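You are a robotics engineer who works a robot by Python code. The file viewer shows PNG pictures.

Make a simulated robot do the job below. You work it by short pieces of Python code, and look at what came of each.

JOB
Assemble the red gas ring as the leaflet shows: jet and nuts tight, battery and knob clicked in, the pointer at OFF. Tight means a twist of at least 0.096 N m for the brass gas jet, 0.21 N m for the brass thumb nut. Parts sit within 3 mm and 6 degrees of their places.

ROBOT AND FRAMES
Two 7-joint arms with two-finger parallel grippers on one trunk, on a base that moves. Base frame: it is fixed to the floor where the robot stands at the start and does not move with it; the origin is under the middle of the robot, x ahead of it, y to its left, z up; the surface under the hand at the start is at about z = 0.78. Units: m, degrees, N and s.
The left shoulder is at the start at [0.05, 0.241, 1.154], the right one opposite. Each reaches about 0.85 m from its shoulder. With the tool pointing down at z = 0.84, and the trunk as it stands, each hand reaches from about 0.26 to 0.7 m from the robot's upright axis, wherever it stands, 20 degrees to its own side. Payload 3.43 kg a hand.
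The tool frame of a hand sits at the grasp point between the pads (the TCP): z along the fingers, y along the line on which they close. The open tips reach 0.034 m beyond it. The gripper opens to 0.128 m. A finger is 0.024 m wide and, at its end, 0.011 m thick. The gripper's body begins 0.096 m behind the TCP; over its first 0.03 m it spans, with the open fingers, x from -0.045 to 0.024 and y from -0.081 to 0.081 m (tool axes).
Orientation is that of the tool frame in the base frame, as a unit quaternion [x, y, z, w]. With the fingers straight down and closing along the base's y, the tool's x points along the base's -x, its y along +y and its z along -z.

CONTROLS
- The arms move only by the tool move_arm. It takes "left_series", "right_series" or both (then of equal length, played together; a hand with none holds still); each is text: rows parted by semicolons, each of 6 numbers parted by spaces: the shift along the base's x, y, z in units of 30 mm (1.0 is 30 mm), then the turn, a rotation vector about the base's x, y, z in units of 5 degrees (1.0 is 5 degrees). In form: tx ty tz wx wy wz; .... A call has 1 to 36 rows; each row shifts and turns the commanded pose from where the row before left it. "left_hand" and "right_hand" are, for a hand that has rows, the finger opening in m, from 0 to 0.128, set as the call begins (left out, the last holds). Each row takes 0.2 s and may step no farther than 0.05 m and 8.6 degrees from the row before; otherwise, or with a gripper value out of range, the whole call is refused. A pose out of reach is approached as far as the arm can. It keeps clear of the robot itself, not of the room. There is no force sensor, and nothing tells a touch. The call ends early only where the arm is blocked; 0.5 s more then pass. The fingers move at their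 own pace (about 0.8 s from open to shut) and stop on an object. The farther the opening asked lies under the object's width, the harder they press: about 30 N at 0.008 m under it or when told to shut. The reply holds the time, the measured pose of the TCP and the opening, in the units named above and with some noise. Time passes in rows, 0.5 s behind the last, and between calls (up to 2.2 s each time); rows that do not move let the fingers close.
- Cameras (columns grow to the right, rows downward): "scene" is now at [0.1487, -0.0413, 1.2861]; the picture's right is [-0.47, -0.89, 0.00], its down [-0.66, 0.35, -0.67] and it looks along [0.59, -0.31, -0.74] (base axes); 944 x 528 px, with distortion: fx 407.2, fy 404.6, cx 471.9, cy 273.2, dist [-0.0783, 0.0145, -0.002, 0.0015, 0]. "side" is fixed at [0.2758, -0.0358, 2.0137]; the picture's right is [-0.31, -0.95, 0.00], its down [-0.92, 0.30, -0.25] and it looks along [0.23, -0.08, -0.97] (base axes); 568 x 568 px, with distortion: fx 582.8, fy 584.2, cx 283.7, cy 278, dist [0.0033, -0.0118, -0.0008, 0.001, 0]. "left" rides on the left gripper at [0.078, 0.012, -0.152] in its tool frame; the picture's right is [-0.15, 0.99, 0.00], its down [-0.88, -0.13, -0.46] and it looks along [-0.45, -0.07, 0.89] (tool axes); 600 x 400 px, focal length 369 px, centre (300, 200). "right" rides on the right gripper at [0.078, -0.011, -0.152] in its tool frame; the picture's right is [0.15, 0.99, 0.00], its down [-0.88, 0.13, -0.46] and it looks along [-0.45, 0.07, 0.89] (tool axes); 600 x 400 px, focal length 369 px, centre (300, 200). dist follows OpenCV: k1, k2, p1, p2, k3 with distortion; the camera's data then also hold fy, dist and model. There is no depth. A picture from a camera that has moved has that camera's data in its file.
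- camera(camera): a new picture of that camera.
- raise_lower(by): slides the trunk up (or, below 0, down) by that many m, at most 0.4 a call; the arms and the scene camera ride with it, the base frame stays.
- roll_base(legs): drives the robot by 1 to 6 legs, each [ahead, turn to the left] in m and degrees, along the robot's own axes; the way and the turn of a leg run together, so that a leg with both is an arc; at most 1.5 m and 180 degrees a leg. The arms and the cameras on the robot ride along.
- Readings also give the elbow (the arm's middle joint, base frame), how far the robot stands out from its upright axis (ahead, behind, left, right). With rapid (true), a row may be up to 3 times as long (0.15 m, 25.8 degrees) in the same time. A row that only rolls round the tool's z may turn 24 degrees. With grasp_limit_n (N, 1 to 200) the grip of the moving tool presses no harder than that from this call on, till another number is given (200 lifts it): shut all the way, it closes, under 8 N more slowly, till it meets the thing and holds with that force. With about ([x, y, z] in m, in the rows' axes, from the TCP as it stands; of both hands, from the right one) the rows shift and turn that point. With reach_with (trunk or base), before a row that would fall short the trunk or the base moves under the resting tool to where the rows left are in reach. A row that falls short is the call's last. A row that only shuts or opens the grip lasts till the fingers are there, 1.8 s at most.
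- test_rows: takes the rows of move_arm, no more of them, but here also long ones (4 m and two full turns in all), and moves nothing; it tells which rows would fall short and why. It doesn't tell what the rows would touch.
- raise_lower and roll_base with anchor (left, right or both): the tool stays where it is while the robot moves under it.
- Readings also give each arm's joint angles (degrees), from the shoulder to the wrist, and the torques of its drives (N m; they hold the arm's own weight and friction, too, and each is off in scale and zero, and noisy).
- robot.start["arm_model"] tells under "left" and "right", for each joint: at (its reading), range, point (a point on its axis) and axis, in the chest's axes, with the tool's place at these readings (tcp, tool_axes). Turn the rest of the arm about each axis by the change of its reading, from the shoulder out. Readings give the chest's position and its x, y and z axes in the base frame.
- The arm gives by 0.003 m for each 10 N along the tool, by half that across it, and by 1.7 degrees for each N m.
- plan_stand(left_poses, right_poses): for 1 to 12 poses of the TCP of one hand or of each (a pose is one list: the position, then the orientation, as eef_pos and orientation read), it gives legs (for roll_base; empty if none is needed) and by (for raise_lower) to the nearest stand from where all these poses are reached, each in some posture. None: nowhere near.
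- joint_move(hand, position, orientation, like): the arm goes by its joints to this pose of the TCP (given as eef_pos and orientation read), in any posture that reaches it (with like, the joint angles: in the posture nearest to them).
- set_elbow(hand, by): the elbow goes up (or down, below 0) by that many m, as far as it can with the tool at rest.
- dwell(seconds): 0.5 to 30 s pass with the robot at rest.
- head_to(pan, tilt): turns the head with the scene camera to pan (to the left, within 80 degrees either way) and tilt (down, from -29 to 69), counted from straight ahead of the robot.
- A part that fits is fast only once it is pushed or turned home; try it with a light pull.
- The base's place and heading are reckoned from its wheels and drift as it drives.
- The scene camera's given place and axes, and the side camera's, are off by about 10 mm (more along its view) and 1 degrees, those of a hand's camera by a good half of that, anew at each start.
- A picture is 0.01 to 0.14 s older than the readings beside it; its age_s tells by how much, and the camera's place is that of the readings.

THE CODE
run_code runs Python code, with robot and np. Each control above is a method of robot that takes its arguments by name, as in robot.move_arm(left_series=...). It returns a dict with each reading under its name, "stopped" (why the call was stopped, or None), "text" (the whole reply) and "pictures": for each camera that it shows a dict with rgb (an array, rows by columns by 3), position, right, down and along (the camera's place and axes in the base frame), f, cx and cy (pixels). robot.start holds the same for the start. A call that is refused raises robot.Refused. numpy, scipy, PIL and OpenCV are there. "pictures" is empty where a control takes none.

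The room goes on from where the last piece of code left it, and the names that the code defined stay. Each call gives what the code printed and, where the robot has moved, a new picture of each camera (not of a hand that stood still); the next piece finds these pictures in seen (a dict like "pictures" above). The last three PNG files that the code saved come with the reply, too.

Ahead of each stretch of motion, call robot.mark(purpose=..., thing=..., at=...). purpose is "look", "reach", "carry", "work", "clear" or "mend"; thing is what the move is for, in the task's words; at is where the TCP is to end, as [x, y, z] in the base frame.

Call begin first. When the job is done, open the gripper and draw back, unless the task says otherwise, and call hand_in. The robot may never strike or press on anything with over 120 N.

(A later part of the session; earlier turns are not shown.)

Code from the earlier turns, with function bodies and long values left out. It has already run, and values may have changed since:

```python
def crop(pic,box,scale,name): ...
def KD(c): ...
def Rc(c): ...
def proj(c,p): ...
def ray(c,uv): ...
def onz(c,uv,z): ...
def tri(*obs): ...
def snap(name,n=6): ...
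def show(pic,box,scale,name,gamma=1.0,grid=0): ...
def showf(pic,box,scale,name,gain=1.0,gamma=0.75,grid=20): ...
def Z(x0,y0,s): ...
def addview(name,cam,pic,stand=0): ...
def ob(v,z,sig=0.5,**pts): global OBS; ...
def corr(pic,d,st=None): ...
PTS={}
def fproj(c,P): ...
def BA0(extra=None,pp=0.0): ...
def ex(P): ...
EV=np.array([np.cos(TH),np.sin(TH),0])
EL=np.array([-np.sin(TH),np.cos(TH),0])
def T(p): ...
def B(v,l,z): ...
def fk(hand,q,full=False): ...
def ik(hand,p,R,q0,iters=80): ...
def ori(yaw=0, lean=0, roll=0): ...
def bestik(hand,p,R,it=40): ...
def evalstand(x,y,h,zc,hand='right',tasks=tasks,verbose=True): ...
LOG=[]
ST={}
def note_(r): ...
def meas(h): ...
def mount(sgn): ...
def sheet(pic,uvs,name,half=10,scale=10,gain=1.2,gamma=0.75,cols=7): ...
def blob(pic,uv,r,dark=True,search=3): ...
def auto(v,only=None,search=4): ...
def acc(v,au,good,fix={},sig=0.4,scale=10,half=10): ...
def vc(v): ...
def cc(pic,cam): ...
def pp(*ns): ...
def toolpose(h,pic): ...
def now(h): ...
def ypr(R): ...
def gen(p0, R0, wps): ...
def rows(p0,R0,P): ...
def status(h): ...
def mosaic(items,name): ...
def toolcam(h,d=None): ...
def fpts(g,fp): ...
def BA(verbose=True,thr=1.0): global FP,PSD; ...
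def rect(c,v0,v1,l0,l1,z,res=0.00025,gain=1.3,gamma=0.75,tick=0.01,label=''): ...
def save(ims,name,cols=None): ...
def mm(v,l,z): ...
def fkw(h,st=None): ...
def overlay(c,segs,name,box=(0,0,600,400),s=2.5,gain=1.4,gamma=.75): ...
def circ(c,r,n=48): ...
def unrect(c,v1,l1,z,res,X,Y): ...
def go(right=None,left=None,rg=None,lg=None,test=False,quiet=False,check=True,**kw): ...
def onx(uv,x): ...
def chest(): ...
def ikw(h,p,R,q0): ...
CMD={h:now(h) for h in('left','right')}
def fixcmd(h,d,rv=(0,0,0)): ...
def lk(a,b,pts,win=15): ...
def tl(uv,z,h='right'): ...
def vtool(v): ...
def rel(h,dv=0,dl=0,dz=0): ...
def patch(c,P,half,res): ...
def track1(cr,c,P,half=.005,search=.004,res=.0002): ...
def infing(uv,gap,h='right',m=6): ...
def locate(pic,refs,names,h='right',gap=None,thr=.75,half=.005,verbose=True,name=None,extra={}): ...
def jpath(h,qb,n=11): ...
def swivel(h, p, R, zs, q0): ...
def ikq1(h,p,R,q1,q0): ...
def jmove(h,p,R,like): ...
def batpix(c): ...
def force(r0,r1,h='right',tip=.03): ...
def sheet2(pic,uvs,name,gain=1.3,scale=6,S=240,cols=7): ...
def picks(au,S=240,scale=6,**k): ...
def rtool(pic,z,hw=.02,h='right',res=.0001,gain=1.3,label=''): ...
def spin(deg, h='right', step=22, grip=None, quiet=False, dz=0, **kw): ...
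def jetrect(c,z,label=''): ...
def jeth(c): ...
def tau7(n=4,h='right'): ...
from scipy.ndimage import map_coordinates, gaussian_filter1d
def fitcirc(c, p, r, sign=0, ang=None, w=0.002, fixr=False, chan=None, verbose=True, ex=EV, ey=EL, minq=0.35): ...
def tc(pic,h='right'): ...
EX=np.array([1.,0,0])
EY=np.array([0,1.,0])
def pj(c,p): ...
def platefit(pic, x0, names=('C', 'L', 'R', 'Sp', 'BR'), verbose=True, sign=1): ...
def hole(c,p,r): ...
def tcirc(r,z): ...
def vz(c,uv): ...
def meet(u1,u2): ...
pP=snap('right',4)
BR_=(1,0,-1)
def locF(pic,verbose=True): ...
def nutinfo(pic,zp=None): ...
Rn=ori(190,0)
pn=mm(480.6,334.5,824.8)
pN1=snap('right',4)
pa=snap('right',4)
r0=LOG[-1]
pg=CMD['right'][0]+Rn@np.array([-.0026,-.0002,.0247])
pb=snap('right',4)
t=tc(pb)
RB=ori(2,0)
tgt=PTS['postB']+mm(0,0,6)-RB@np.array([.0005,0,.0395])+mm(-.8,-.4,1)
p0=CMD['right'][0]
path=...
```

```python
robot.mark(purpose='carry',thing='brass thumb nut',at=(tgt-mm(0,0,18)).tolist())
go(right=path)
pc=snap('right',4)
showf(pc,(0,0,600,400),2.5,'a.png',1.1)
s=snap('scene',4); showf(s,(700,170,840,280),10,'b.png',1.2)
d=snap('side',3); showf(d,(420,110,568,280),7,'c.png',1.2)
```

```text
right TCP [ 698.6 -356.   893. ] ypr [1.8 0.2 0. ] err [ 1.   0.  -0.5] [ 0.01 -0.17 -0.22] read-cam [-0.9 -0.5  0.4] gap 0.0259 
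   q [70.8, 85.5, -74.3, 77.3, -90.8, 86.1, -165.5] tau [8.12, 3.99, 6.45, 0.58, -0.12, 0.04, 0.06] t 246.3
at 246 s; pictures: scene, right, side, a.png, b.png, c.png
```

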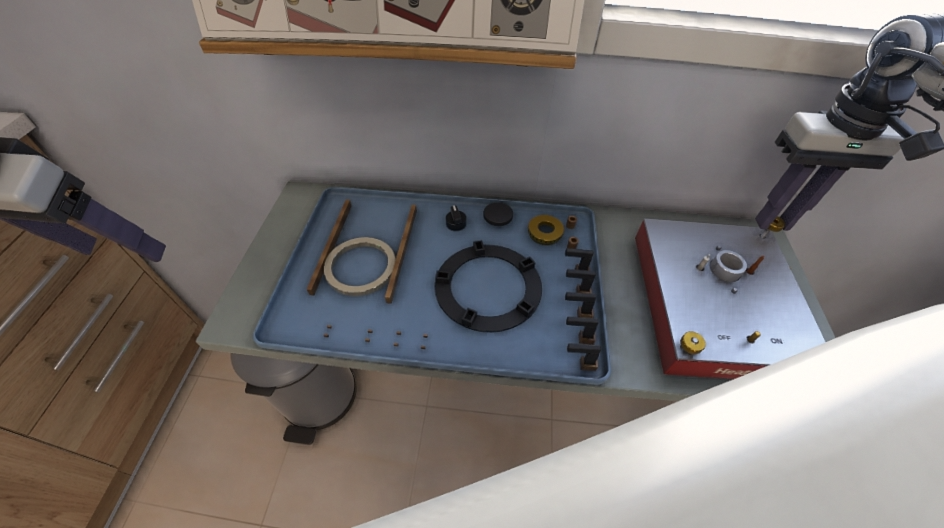

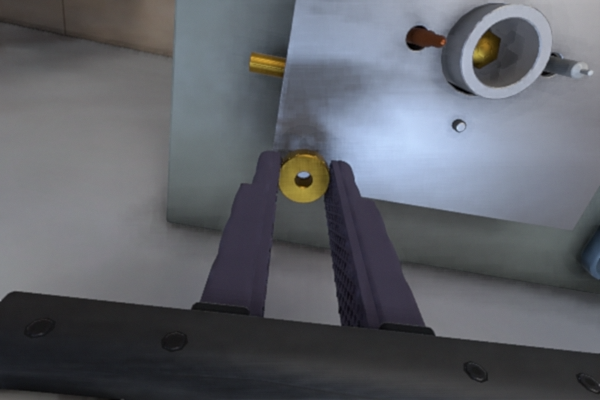

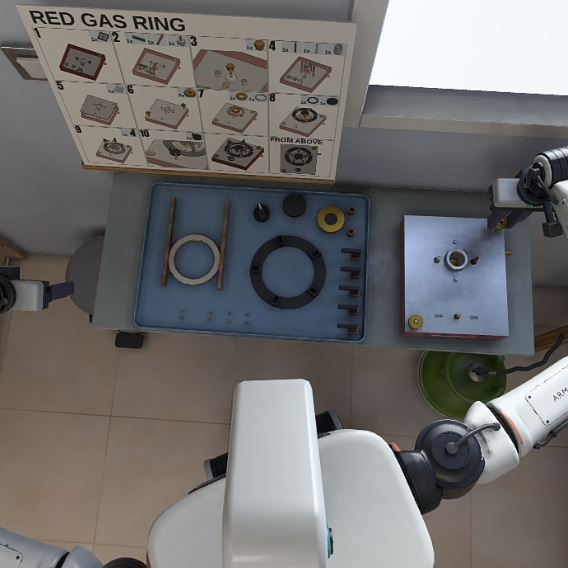

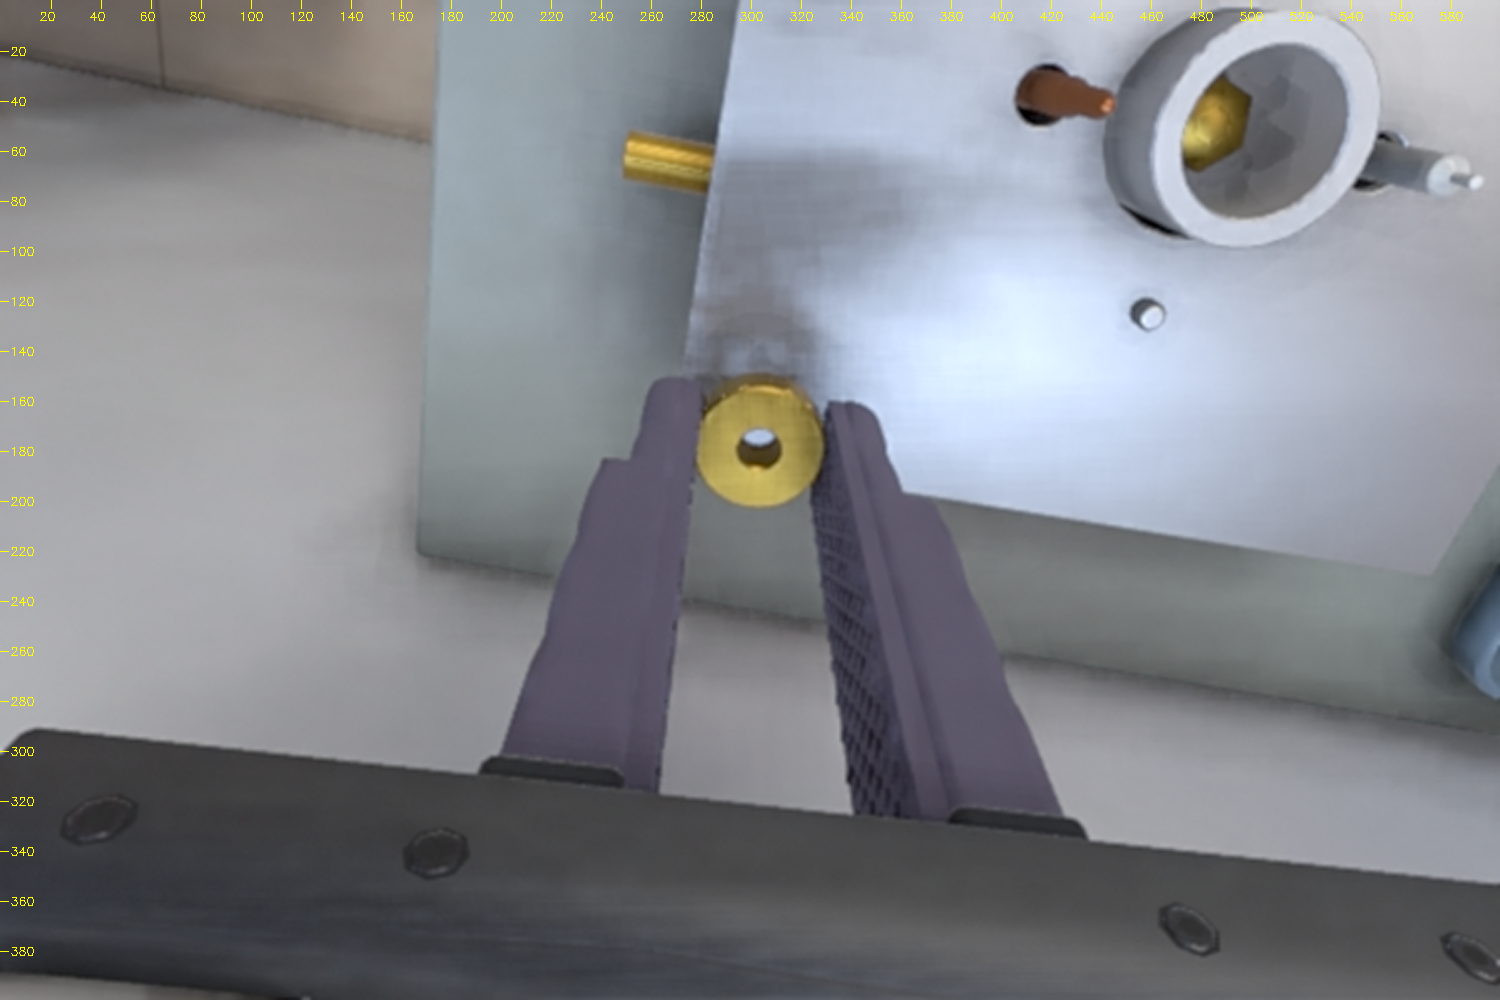

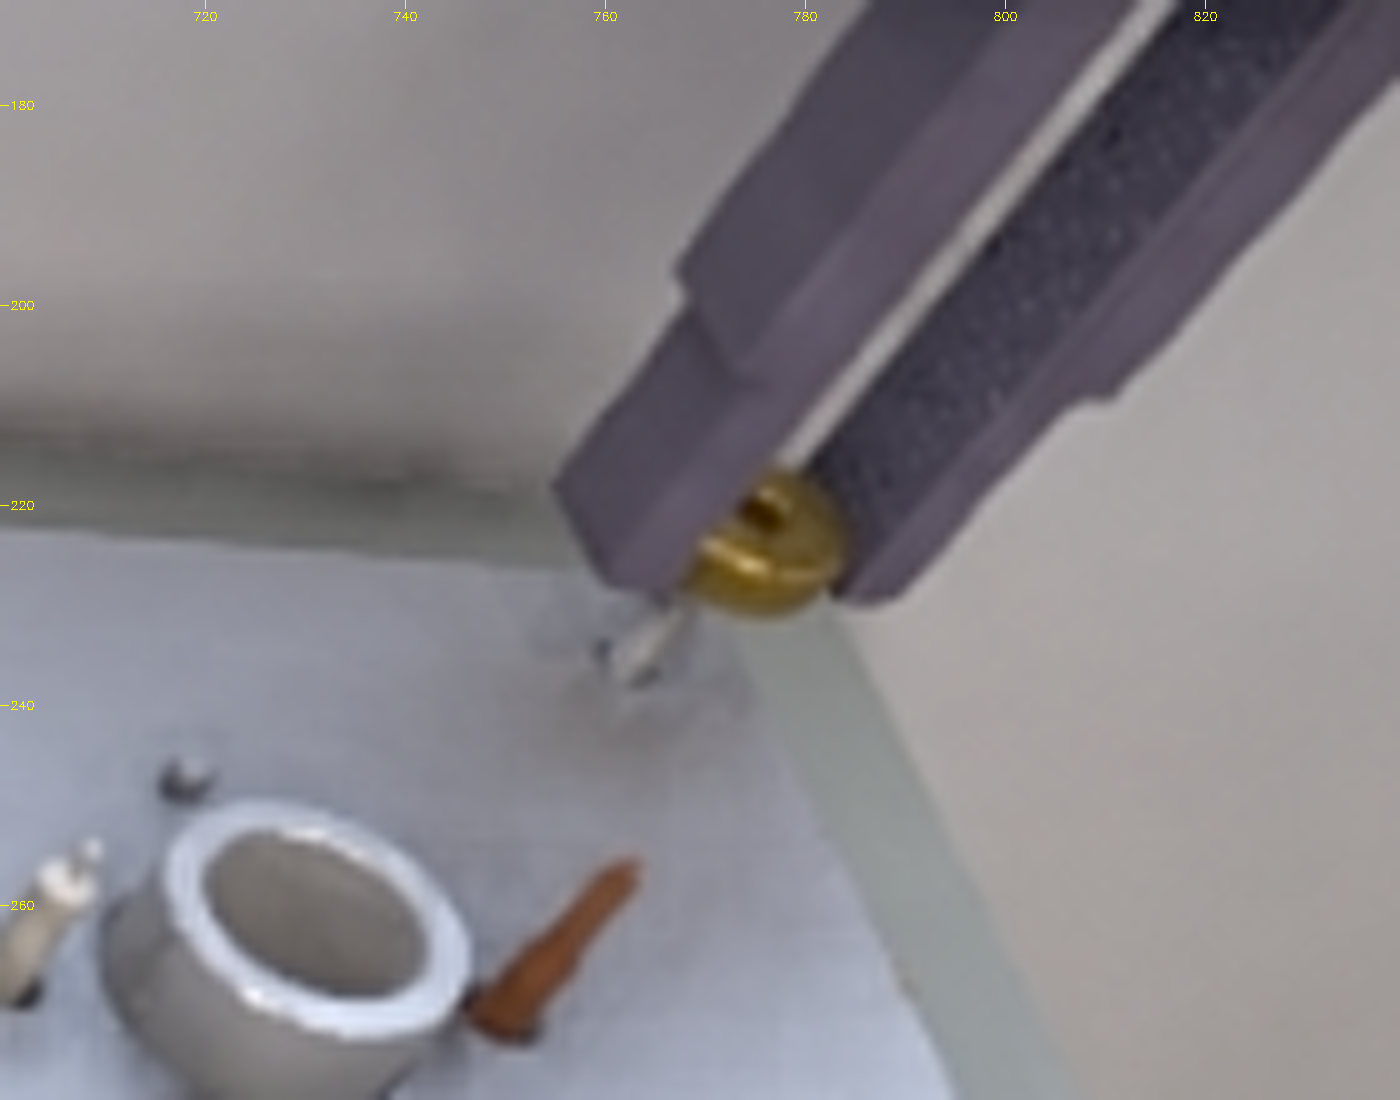

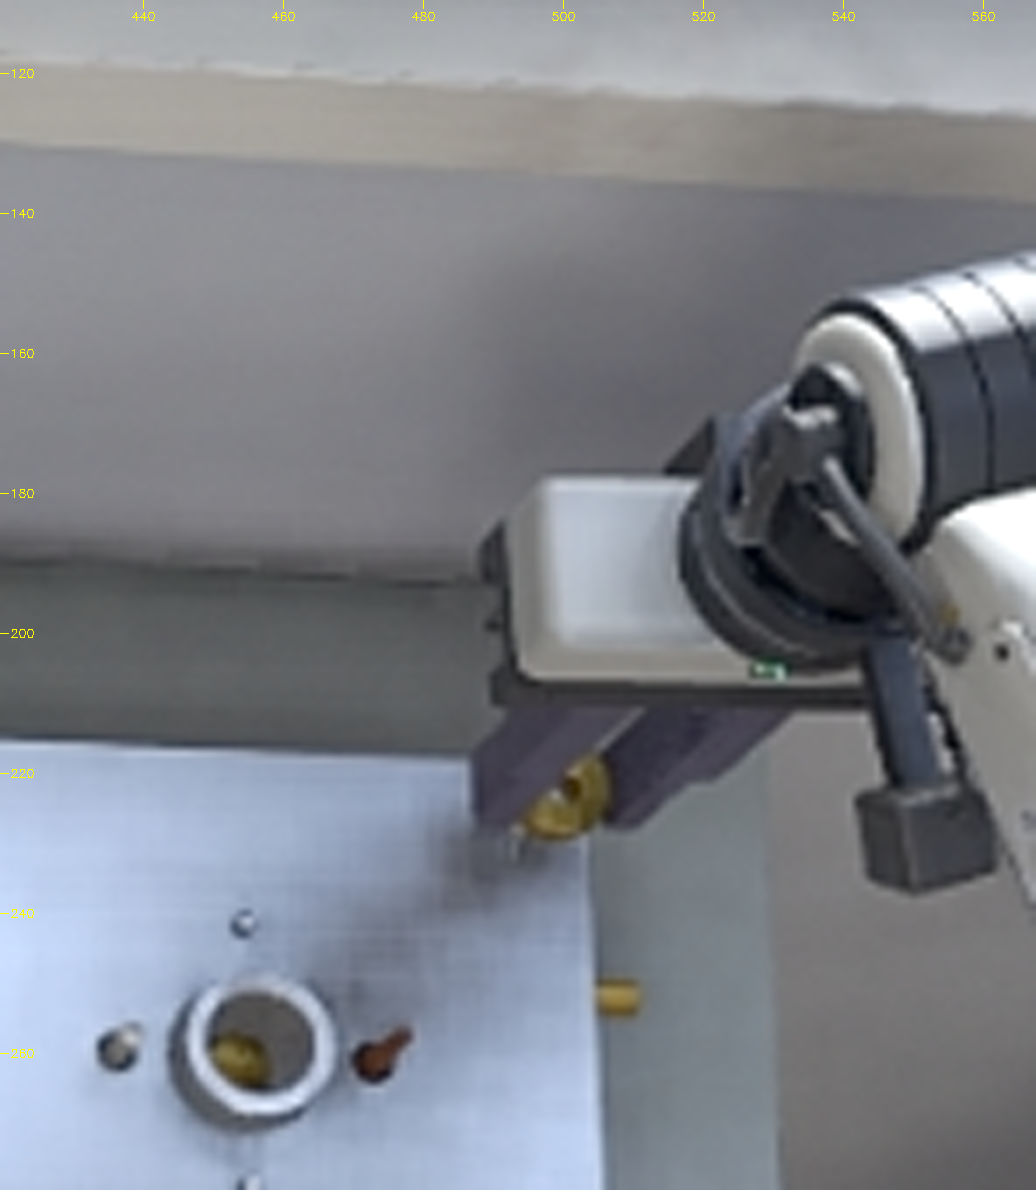

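```python
c=locF(pc)
t=tc(pc); pn_,_=fitcirc(t,[0,0,.028],.014,-1,ex=EX,ey=EY,w=.002,chan=BR_,ang=range(120,241,4),fixr=True); fitcirc(t,[0,0,.028],.0045,1,ex=EX,ey=EY,w=.002,chan=(1,0,-1),ang=range(90,271,6))
fitcirc(t,[0,0,.040],.0045,-1,ex=EX,ey=EY,w=.002,chan=(0,0,1),ang=range(130,231,6),fixr=True)
print(T(c['tp']+c['tR']@[pn_[0],pn_[1],.040])*1000)
def edge(c,p0,p1,n,w=.004,N=15):
    im=c['f32'].mean(2); out=[]
    for a in np.linspace(0,1,N):
        p=p0+(p1-p0)*a; tt=np.linspace(-w,w,81); uv=fproj(c,p+tt[:,None]*n)
        g=np.abs(gaussian_filter1d(map_coordinates(im,[uv[:,1],uv[:,0]],order=3,mode='nearest'),2,order=1)); k=np.argmax(g[3:-3])+3
        out.append(T(p+tt[k]*n)*1000)
    return np.array(out)
print(np.round(edge(c,mm(717.5,-300,831.5),mm(717.5,-180,831.5),EV,N=7),1)[:,:2].tolist())
print(np.round(edge(c,mm(600,-375,831.5),mm(680,-375,831.5),EL,N=7),1)[:,:2].tolist())
cd=cc(d,'side'); dold=LOG[0]
print('side', np.round(edge(cd,mm(717.5,-320,831.5),mm(717.5,-180,831.5),EV,N=5,w=.006),1)[:,:2].tolist(), np.round(edge(cd,mm(480,-375,831.5),mm(660,-375,831.5),EL,N=5,w=.006),1)[:,:2].tolist())
cP=cc(pP,'right')
print('before', np.round(edge(cP,mm(717.5,-370,831.5),mm(717.5,-220,831.5),EV,N=7),1)[:,:2].tolist(), np.round(edge(cP,mm(560,-375,831.5),mm(710,-375,831.5),EL,N=7),1)[:,:2].tolist())
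fitcirc(cP,PTS['tubeT'],.016,1); fitcirc(cP,PTS['postB'],.0033,0,w=.002)
```

```text
located [ 699.  -356.9  892.6] [ 1.78  0.17 -0.02] vs cmd [ 1.4 -0.9 -0.8] {'tubeT': [-0.1, -0.0]}
circle [ 1.05  0.08 28.  ] r 14.0 n 31 res 0.03
circle [ 1.08  0.13 28.  ] r 4.83 n 31 res 0.09
circle [ 1.27  0.15 40.  ] r 4.5 n 17 res 0.04
[ 698.033  -356.8537  852.6463]
[[717.9, -300.0], [718.0, -280.0], [718.0, -260.0], [717.9, -240.0], [718.0, -220.0], [717.7, -200.0], [717.5, -180.0]]
[[600.0, -378.5], [613.3, -376.2], [626.7, -375.9], [640.0, -376.1], [653.3, -376.2], [666.7, -376.2], [680.0, -376.2]]
side [[718.2, -320.0], [717.8, -285.0], [717.8, -250.0], [718.4, -215.0], [718.7, -180.0]] [[480.0, -376.4], [525.0, -376.2], [570.0, -375.2], [615.0, -375.8], [660.0, -375.9]]
before [[717.2, -370.0], [713.8, -345.0], [719.0, -320.0], [716.5, -295.0], [717.5, -270.0], [717.4, -245.0], [717.4, -220.0]] [[560.0, -376.6], [585.0, -376.4], [610.0, -376.7], [635.0, -376.9], [660.0, -376.9], [685.0, -376.8], [710.0, -376.9]]
circle [ 619.28 -270.82  851.  ] r 16.28 n 60 res 0.08
circle [ 697.   -356.78  846.99] r 2.75 n 46 res 0.06
at 246 s; pictures: none, as the robot has not moved
```

```python
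rF=LOG[-1]
go(right=[(rel('right',-.4,.7,-3),None,.003),(rel('right',-.4,.7,-10),None,.002)],quiet=True)
f=force(rF,LOG[-1]); print(f)
pd=snap('right',3)
if f[2]<4:
    go(right=[(rel('right',0,0,-8.5),None,.002)])
    print(force(rF,LOG[-1]))
pe=snap('right',4); nutinfo(pe)
mosaic([(pd,(265,135,345,210),10,1.0),(pe,(265,135,345,210),10,1.0)],'a.png')
```

```text
[ 0.2  0.2 -0.8]
right TCP [ 698.3 -355.4  876.1] ypr [ 1.8  0.1 -0. ] err [ 1.1 -0.1  1.1] [-0.01 -0.12 -0.18] read-cam [-1.1 -0.6 -0.3] gap 0.0254 
   q [68.9, 85.1, -75.3, 77.1, -90.4, 83.4, -165.3] tau [7.32, 4.59, 6.2, 0.27, -0.01, 0.1, 0.1] t 249.2
[0.6 0.5 0.7]
nut [ 0.88 -0.03 27.5 ] post [ 1.18 -0.08 27.5 ] 3.2 post above nut ~ -0.7
at 249 s; pictures: scene, right, side, a.png
```

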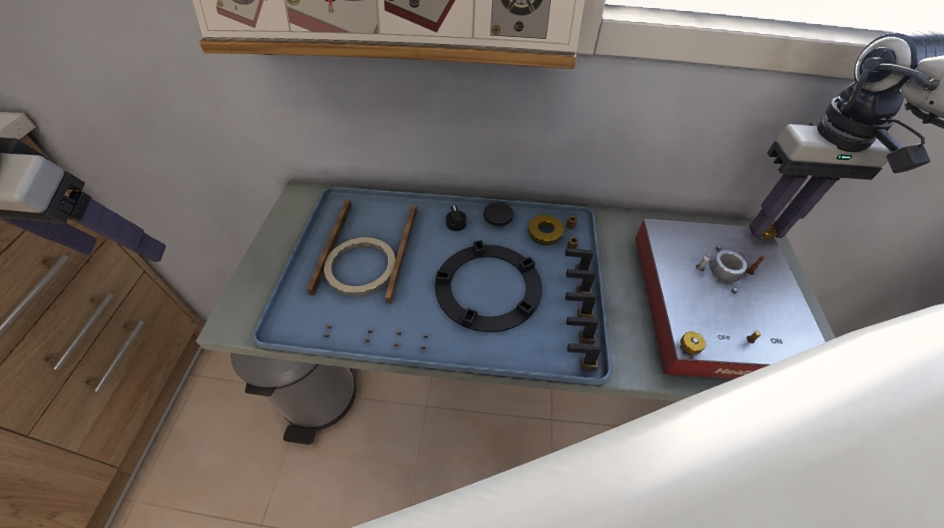

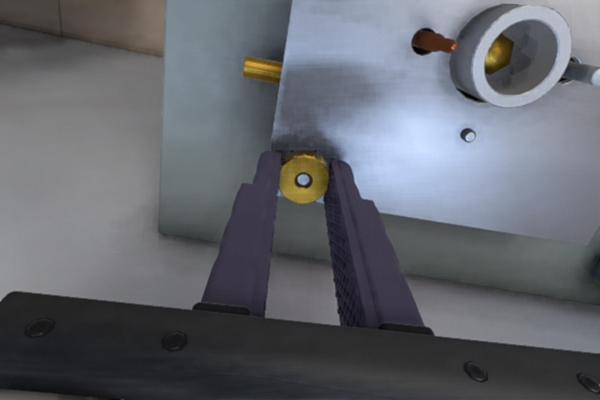

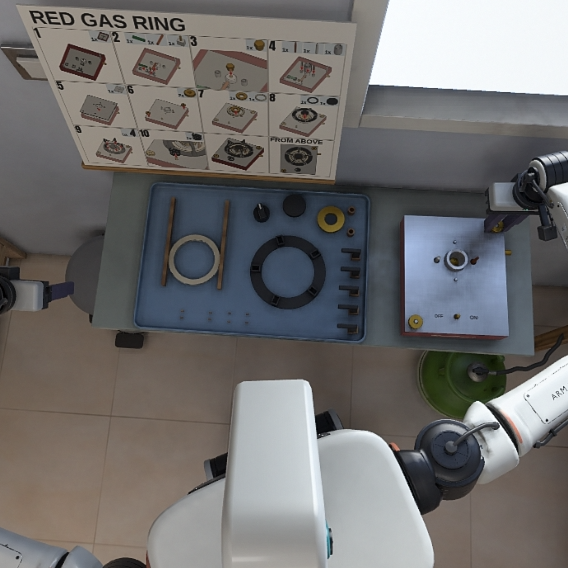

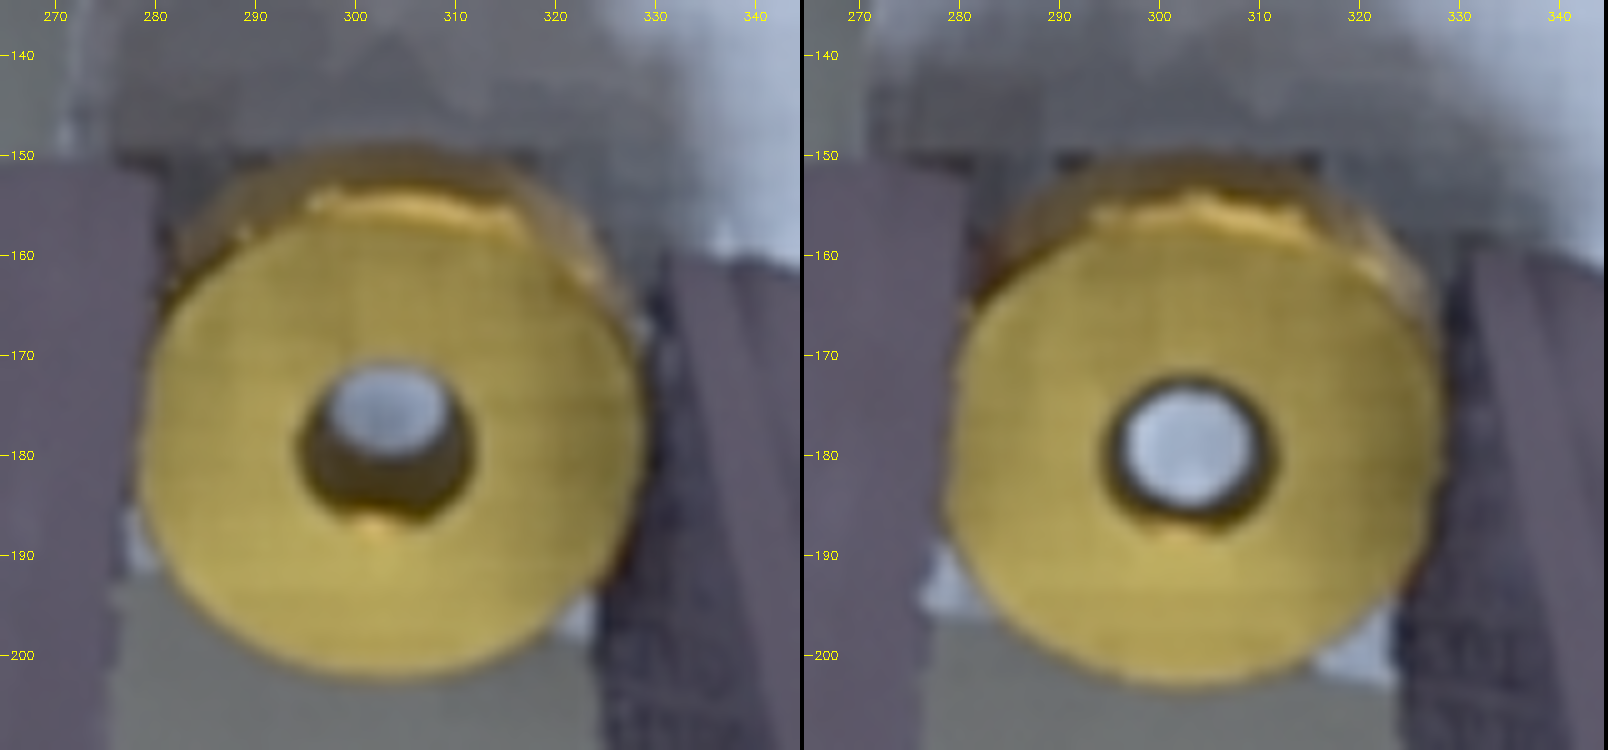

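```python
robot.mark(purpose='work',thing='brass thumb nut',at=rel('right',0,0,-4).tolist())
spin(148,dz=-2.2,step=23.5)
print(force(rF,LOG[-1]))
p_=snap('right',4); pics=[pe,p_]; nutinfo(p_,0)
s=snap('scene',3); d=snap('side',3)
mosaic([(s,(720,20,944,280),4,1.1),(d,(440,100,568,270),6,1.1)],'b.png')
mosaic([(p_,(265,135,345,210),8,1.0) for p_ in pics],'a.png')
```

```text
right TCP [ 697.  -356.3  875.6] ypr [-146.1    0.3   -0.1] err [-0.2 -1.   2.8] [-0.05  0.28 -0.07] read-cam [-2.4  1.5 -0.5] gap 0.0253 
   q [65.0, 84.9, -71.7, 76.7, -90.6, 83.4, -17.6] tau [6.88, 3.0, 6.47, 0.19, 0.0, -1.02, 0.09] t 251.4
[-3.4 -0.4  4.8]
nut [ 1.   0.  27.5] post [ 0.95 -0.03 27.5 ] 3.14 post above nut ~ 0.1
at 251 s; pictures: scene, right, side, b.png, a.png
```

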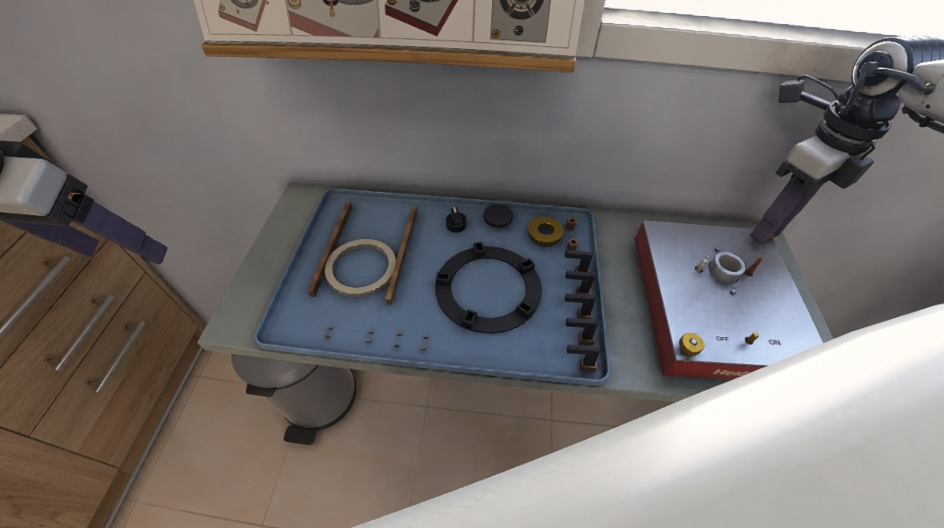

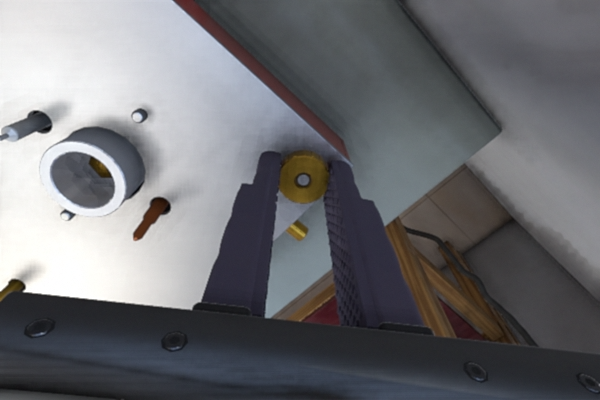

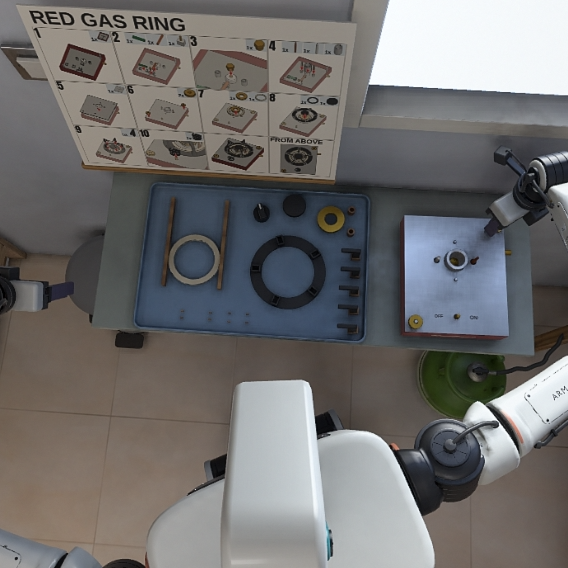

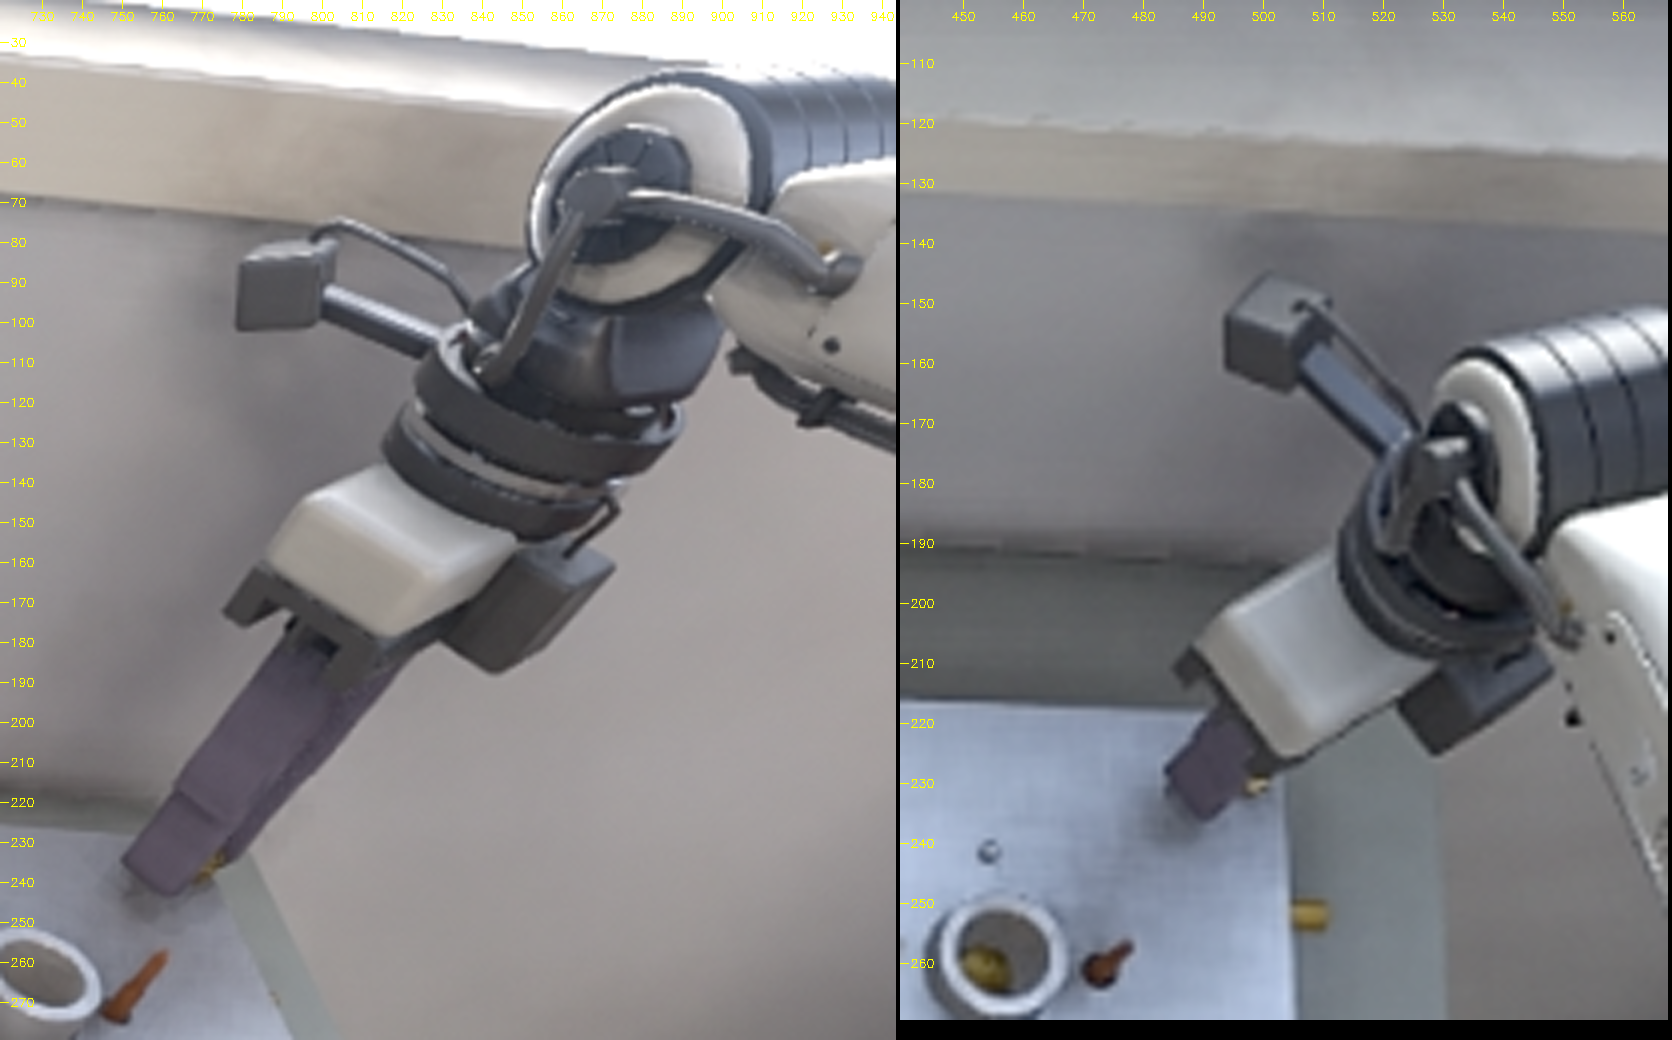

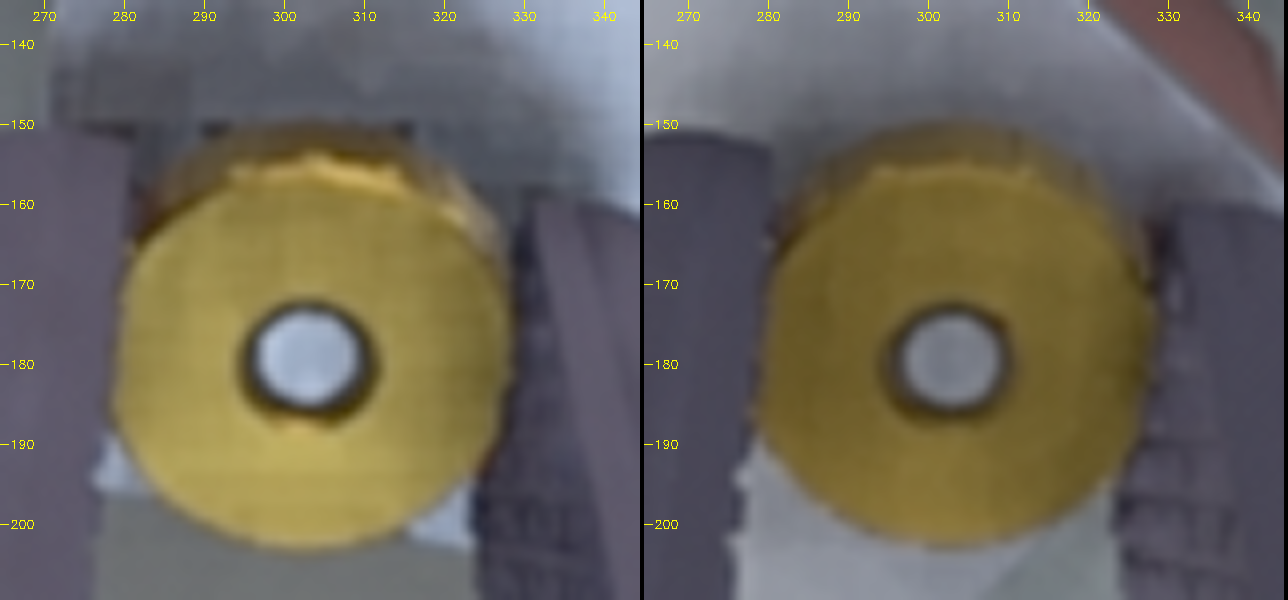

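```python
def post_h(pic,zp):
    p,q=nutinfo(pic,zp); return -(q[0]-p[0])*1000/.435
hh=0.1
for k in range(5):
    spin(-149,grip=.035,quiet=True,step=23.5)
    spin(149,grip=0.0,dz=(-.4 if k else 0),grasp_limit_n=20 if hh<2.2 else 200,step=23.5,quiet=True)
    p_=snap('right',4); pics.append(p_); hh=post_h(p_,hh+.5)
    print('   q',ST['right_joint angles'],'tau7',ST['right_joint torques'][6],'z',round(T(now('right')[0])[2]*1000,1),'gap',ST['right_finger_gap'])
    if LOG[-1]['right_joint torques'][6]>.2: break
mosaic([(p_,(265,135,345,210),4,1.0) for p_ in pics[1:]],'a.png')
```

```text
nut [-1.14  0.24 27.5 ] post [-1.09  0.25 27.5 ] 3.23 post above nut ~ -0.1
   q [57.9, 84.5, -64.9, 76.4, -90.9, 82.9, -17.8] tau7 0.11 z 872.2 gap 0.0269
nut [-0.4  0.2 27.5] post [-0.72  0.26 27.5 ] 3.2 post above nut ~ 0.8
   q [56.1, 84.2, -62.9, 76.2, -91.4, 83.3, -17.7] tau7 0.1 z 871.9 gap 0.0269
nut [-0.29  0.16 27.5 ] post [-0.82  0.3  27.5 ] 3.17 post above nut ~ 1.2
   q [49.5, 83.9, -55.4, 76.5, -92.5, 83.9, -17.4] tau7 0.1 z 871.5 gap 0.0255
nut [-0.22  0.11 27.5 ] post [-1.03  0.36 27.5 ] 3.2 post above nut ~ 1.9
   q [44.5, 83.5, -49.7, 76.7, -93.6, 84.6, -17.3] tau7 0.05 z 871.2 gap 0.0269
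nut [-0.95  0.21 27.5 ] post [-1.97  0.4  27.5 ] 3.18 post above nut ~ 2.3
   q [45.0, 83.5, -50.4, 76.4, -93.2, 84.3, -17.6] tau7 0.09 z 869.9 gap 0.0268
at 282 s; pictures: scene, right, side, a.png
```

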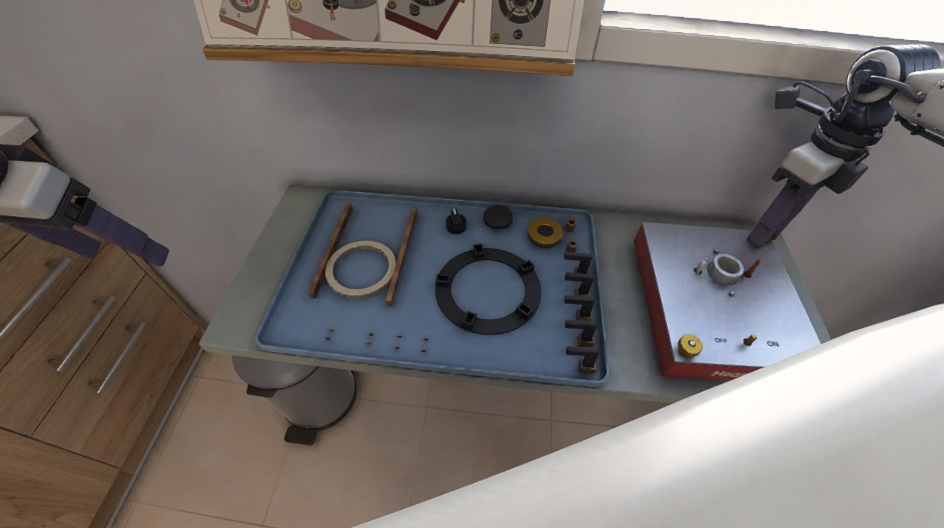

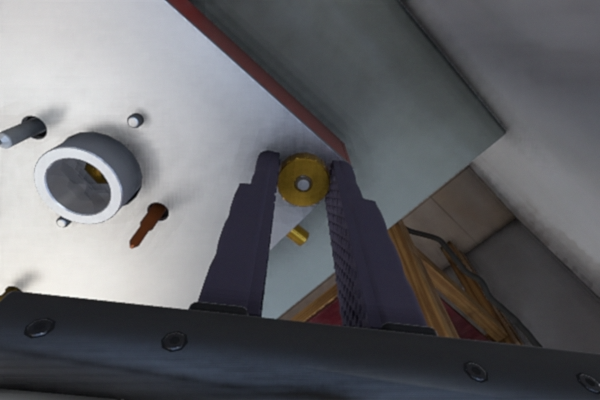

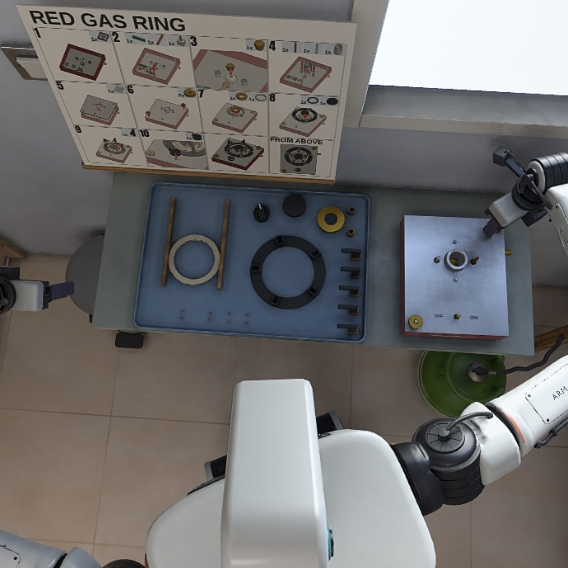

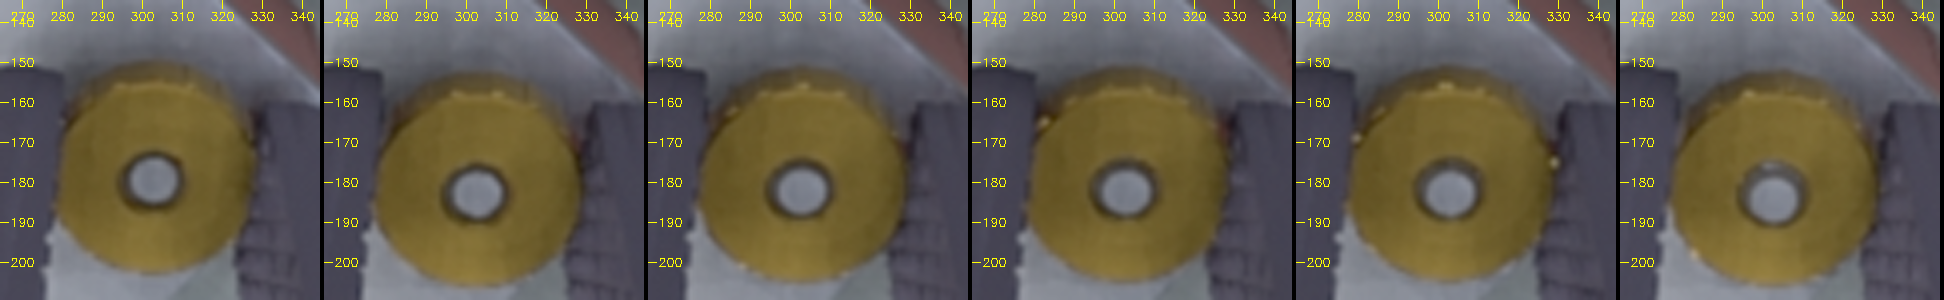

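```python
for k in range(3):
    spin(-149,grip=.035,quiet=True,step=23.5)
    spin(149,grip=0.0,grasp_limit_n=200,step=23.5,quiet=True)
    p_=snap('right',4); pics.append(p_); hh=post_h(p_,hh+.5)
    print('   q',ST['right_joint angles'],'tau7',ST['right_joint torques'][6],'z',round(T(now('right')[0])[2]*1000,1),'gap',ST['right_finger_gap'],np.round(ypr(now('right')[1]),2))
    if LOG[-1]['right_joint torques'][6]>.19: break
mosaic([(p_,(265,135,345,210),6,1.2) for p_ in pics[-4:]],'a.png')
```

```text
nut [-0.45  0.08 27.5 ] post [-1.78  0.38 27.5 ] 3.21 post above nut ~ 3.1
   q [42.8, 83.5, -48.4, 76.7, -93.6, 83.9, -17.5] tau7 0.06 z 869.9 gap 0.025 [-146.17    0.22    0.04]
nut [-0.38  0.13 27.5 ] post [-1.89  0.37 27.5 ] 3.22 post above nut ~ 3.5
   q [39.6, 82.9, -44.1, 76.3, -94.3, 84.9, -18.3] tau7 0.35 z 870.2 gap 0.0271 [-145.62    0.36   -0.2 ]
at 294 s; pictures: scene, side, a.png
```

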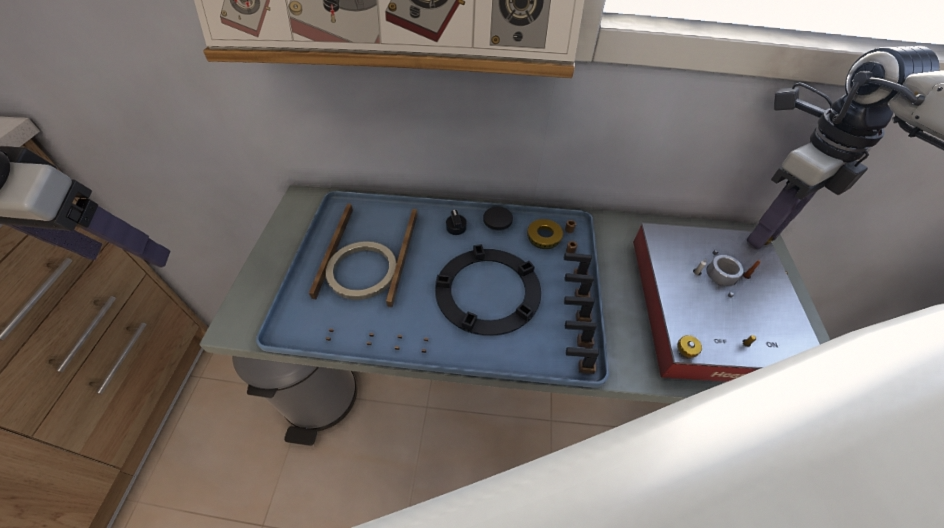

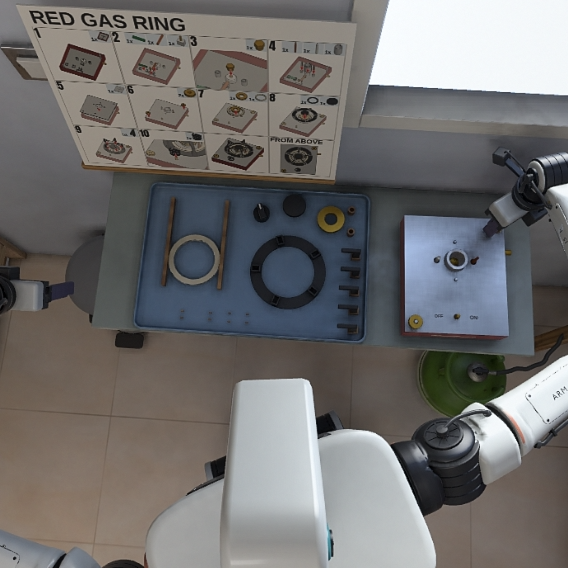

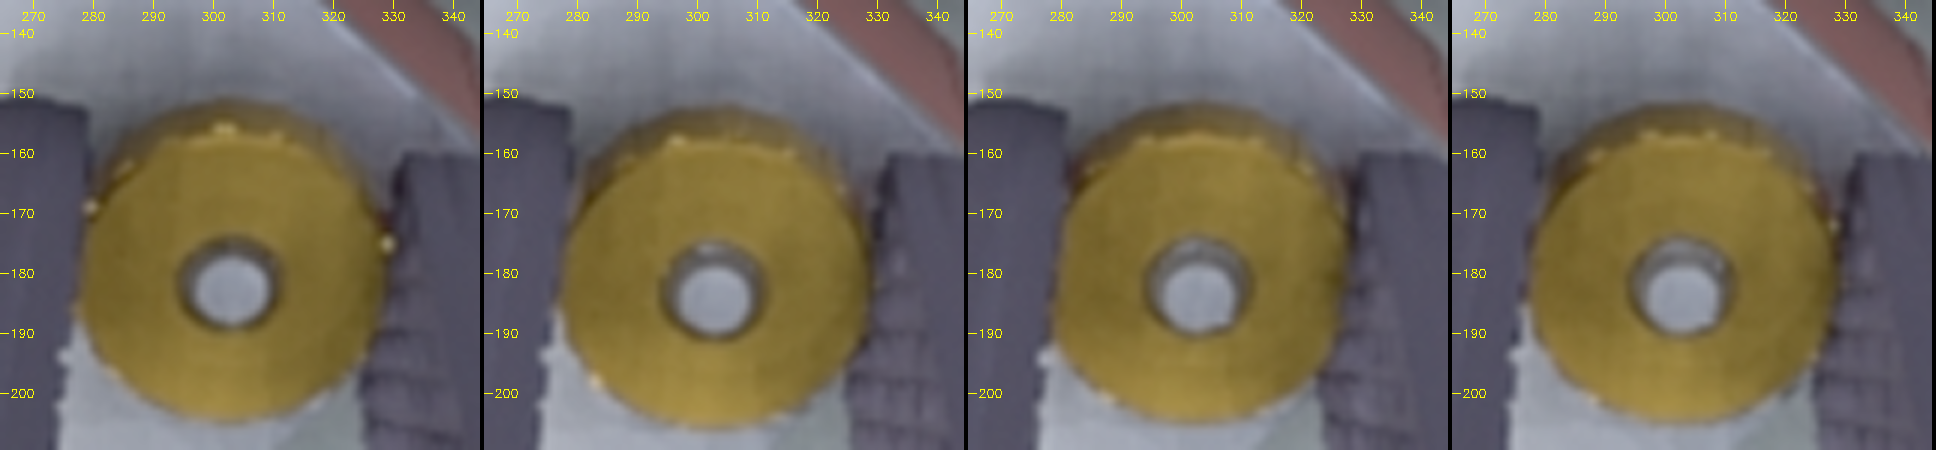

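```python
p0=CMD['right'][0]
Rb=ori(0,25)
pbu=mm(714.4,-11.8,789.3)-Rb@[.005,0,.0353]
hov=pbu-Rb[:,2]*.034
path=[(mm(680,-310,918),ori(-128),.035),(mm(650,-190,920),ori(-75,8),.04,8.5),(mm(660,-50,890),ori(-14,22),.04,8.5),(hov,Rb,.025)]
go(right=[(p0+mm(0,0,26),None,.02)]+path,test=True)
robot.mark(purpose='clear',thing='brass thumb nut',at=(p0+mm(0,0,26)).tolist())
go(right=[('wait',2),(p0+mm(0,0,26),None,.014)],rg=.042,quiet=True)
pN2=snap('right',3)
robot.mark(purpose='reach',thing='brass burner ring',at=pbu.tolist())
go(right=path,rg=.068)
pa=snap('right',4)
showf(pa,(0,0,600,400),2.5,'a.png',1.2)
showf(pN2,(200,90,400,230),6,'b.png',1.2)
```

```text
23 rows every row is in reach
right TCP [689.5 -11.6 853.5] ypr [-0.1 24.9 -0.2] err [-0.2  0.2 -0.7] [-0.16  0.1  -0.16] read-cam [-0.1 -0.4 -0.2] gap 0.0679 
   q [56.0, 51.3, -63.8, 107.0, -134.1, 88.0, -105.5] tau [12.01, 2.73, 6.8, 2.17, -0.54, -0.13, 0.14] t 299.9
at 300 s; pictures: scene, right, side, a.png, b.png
```

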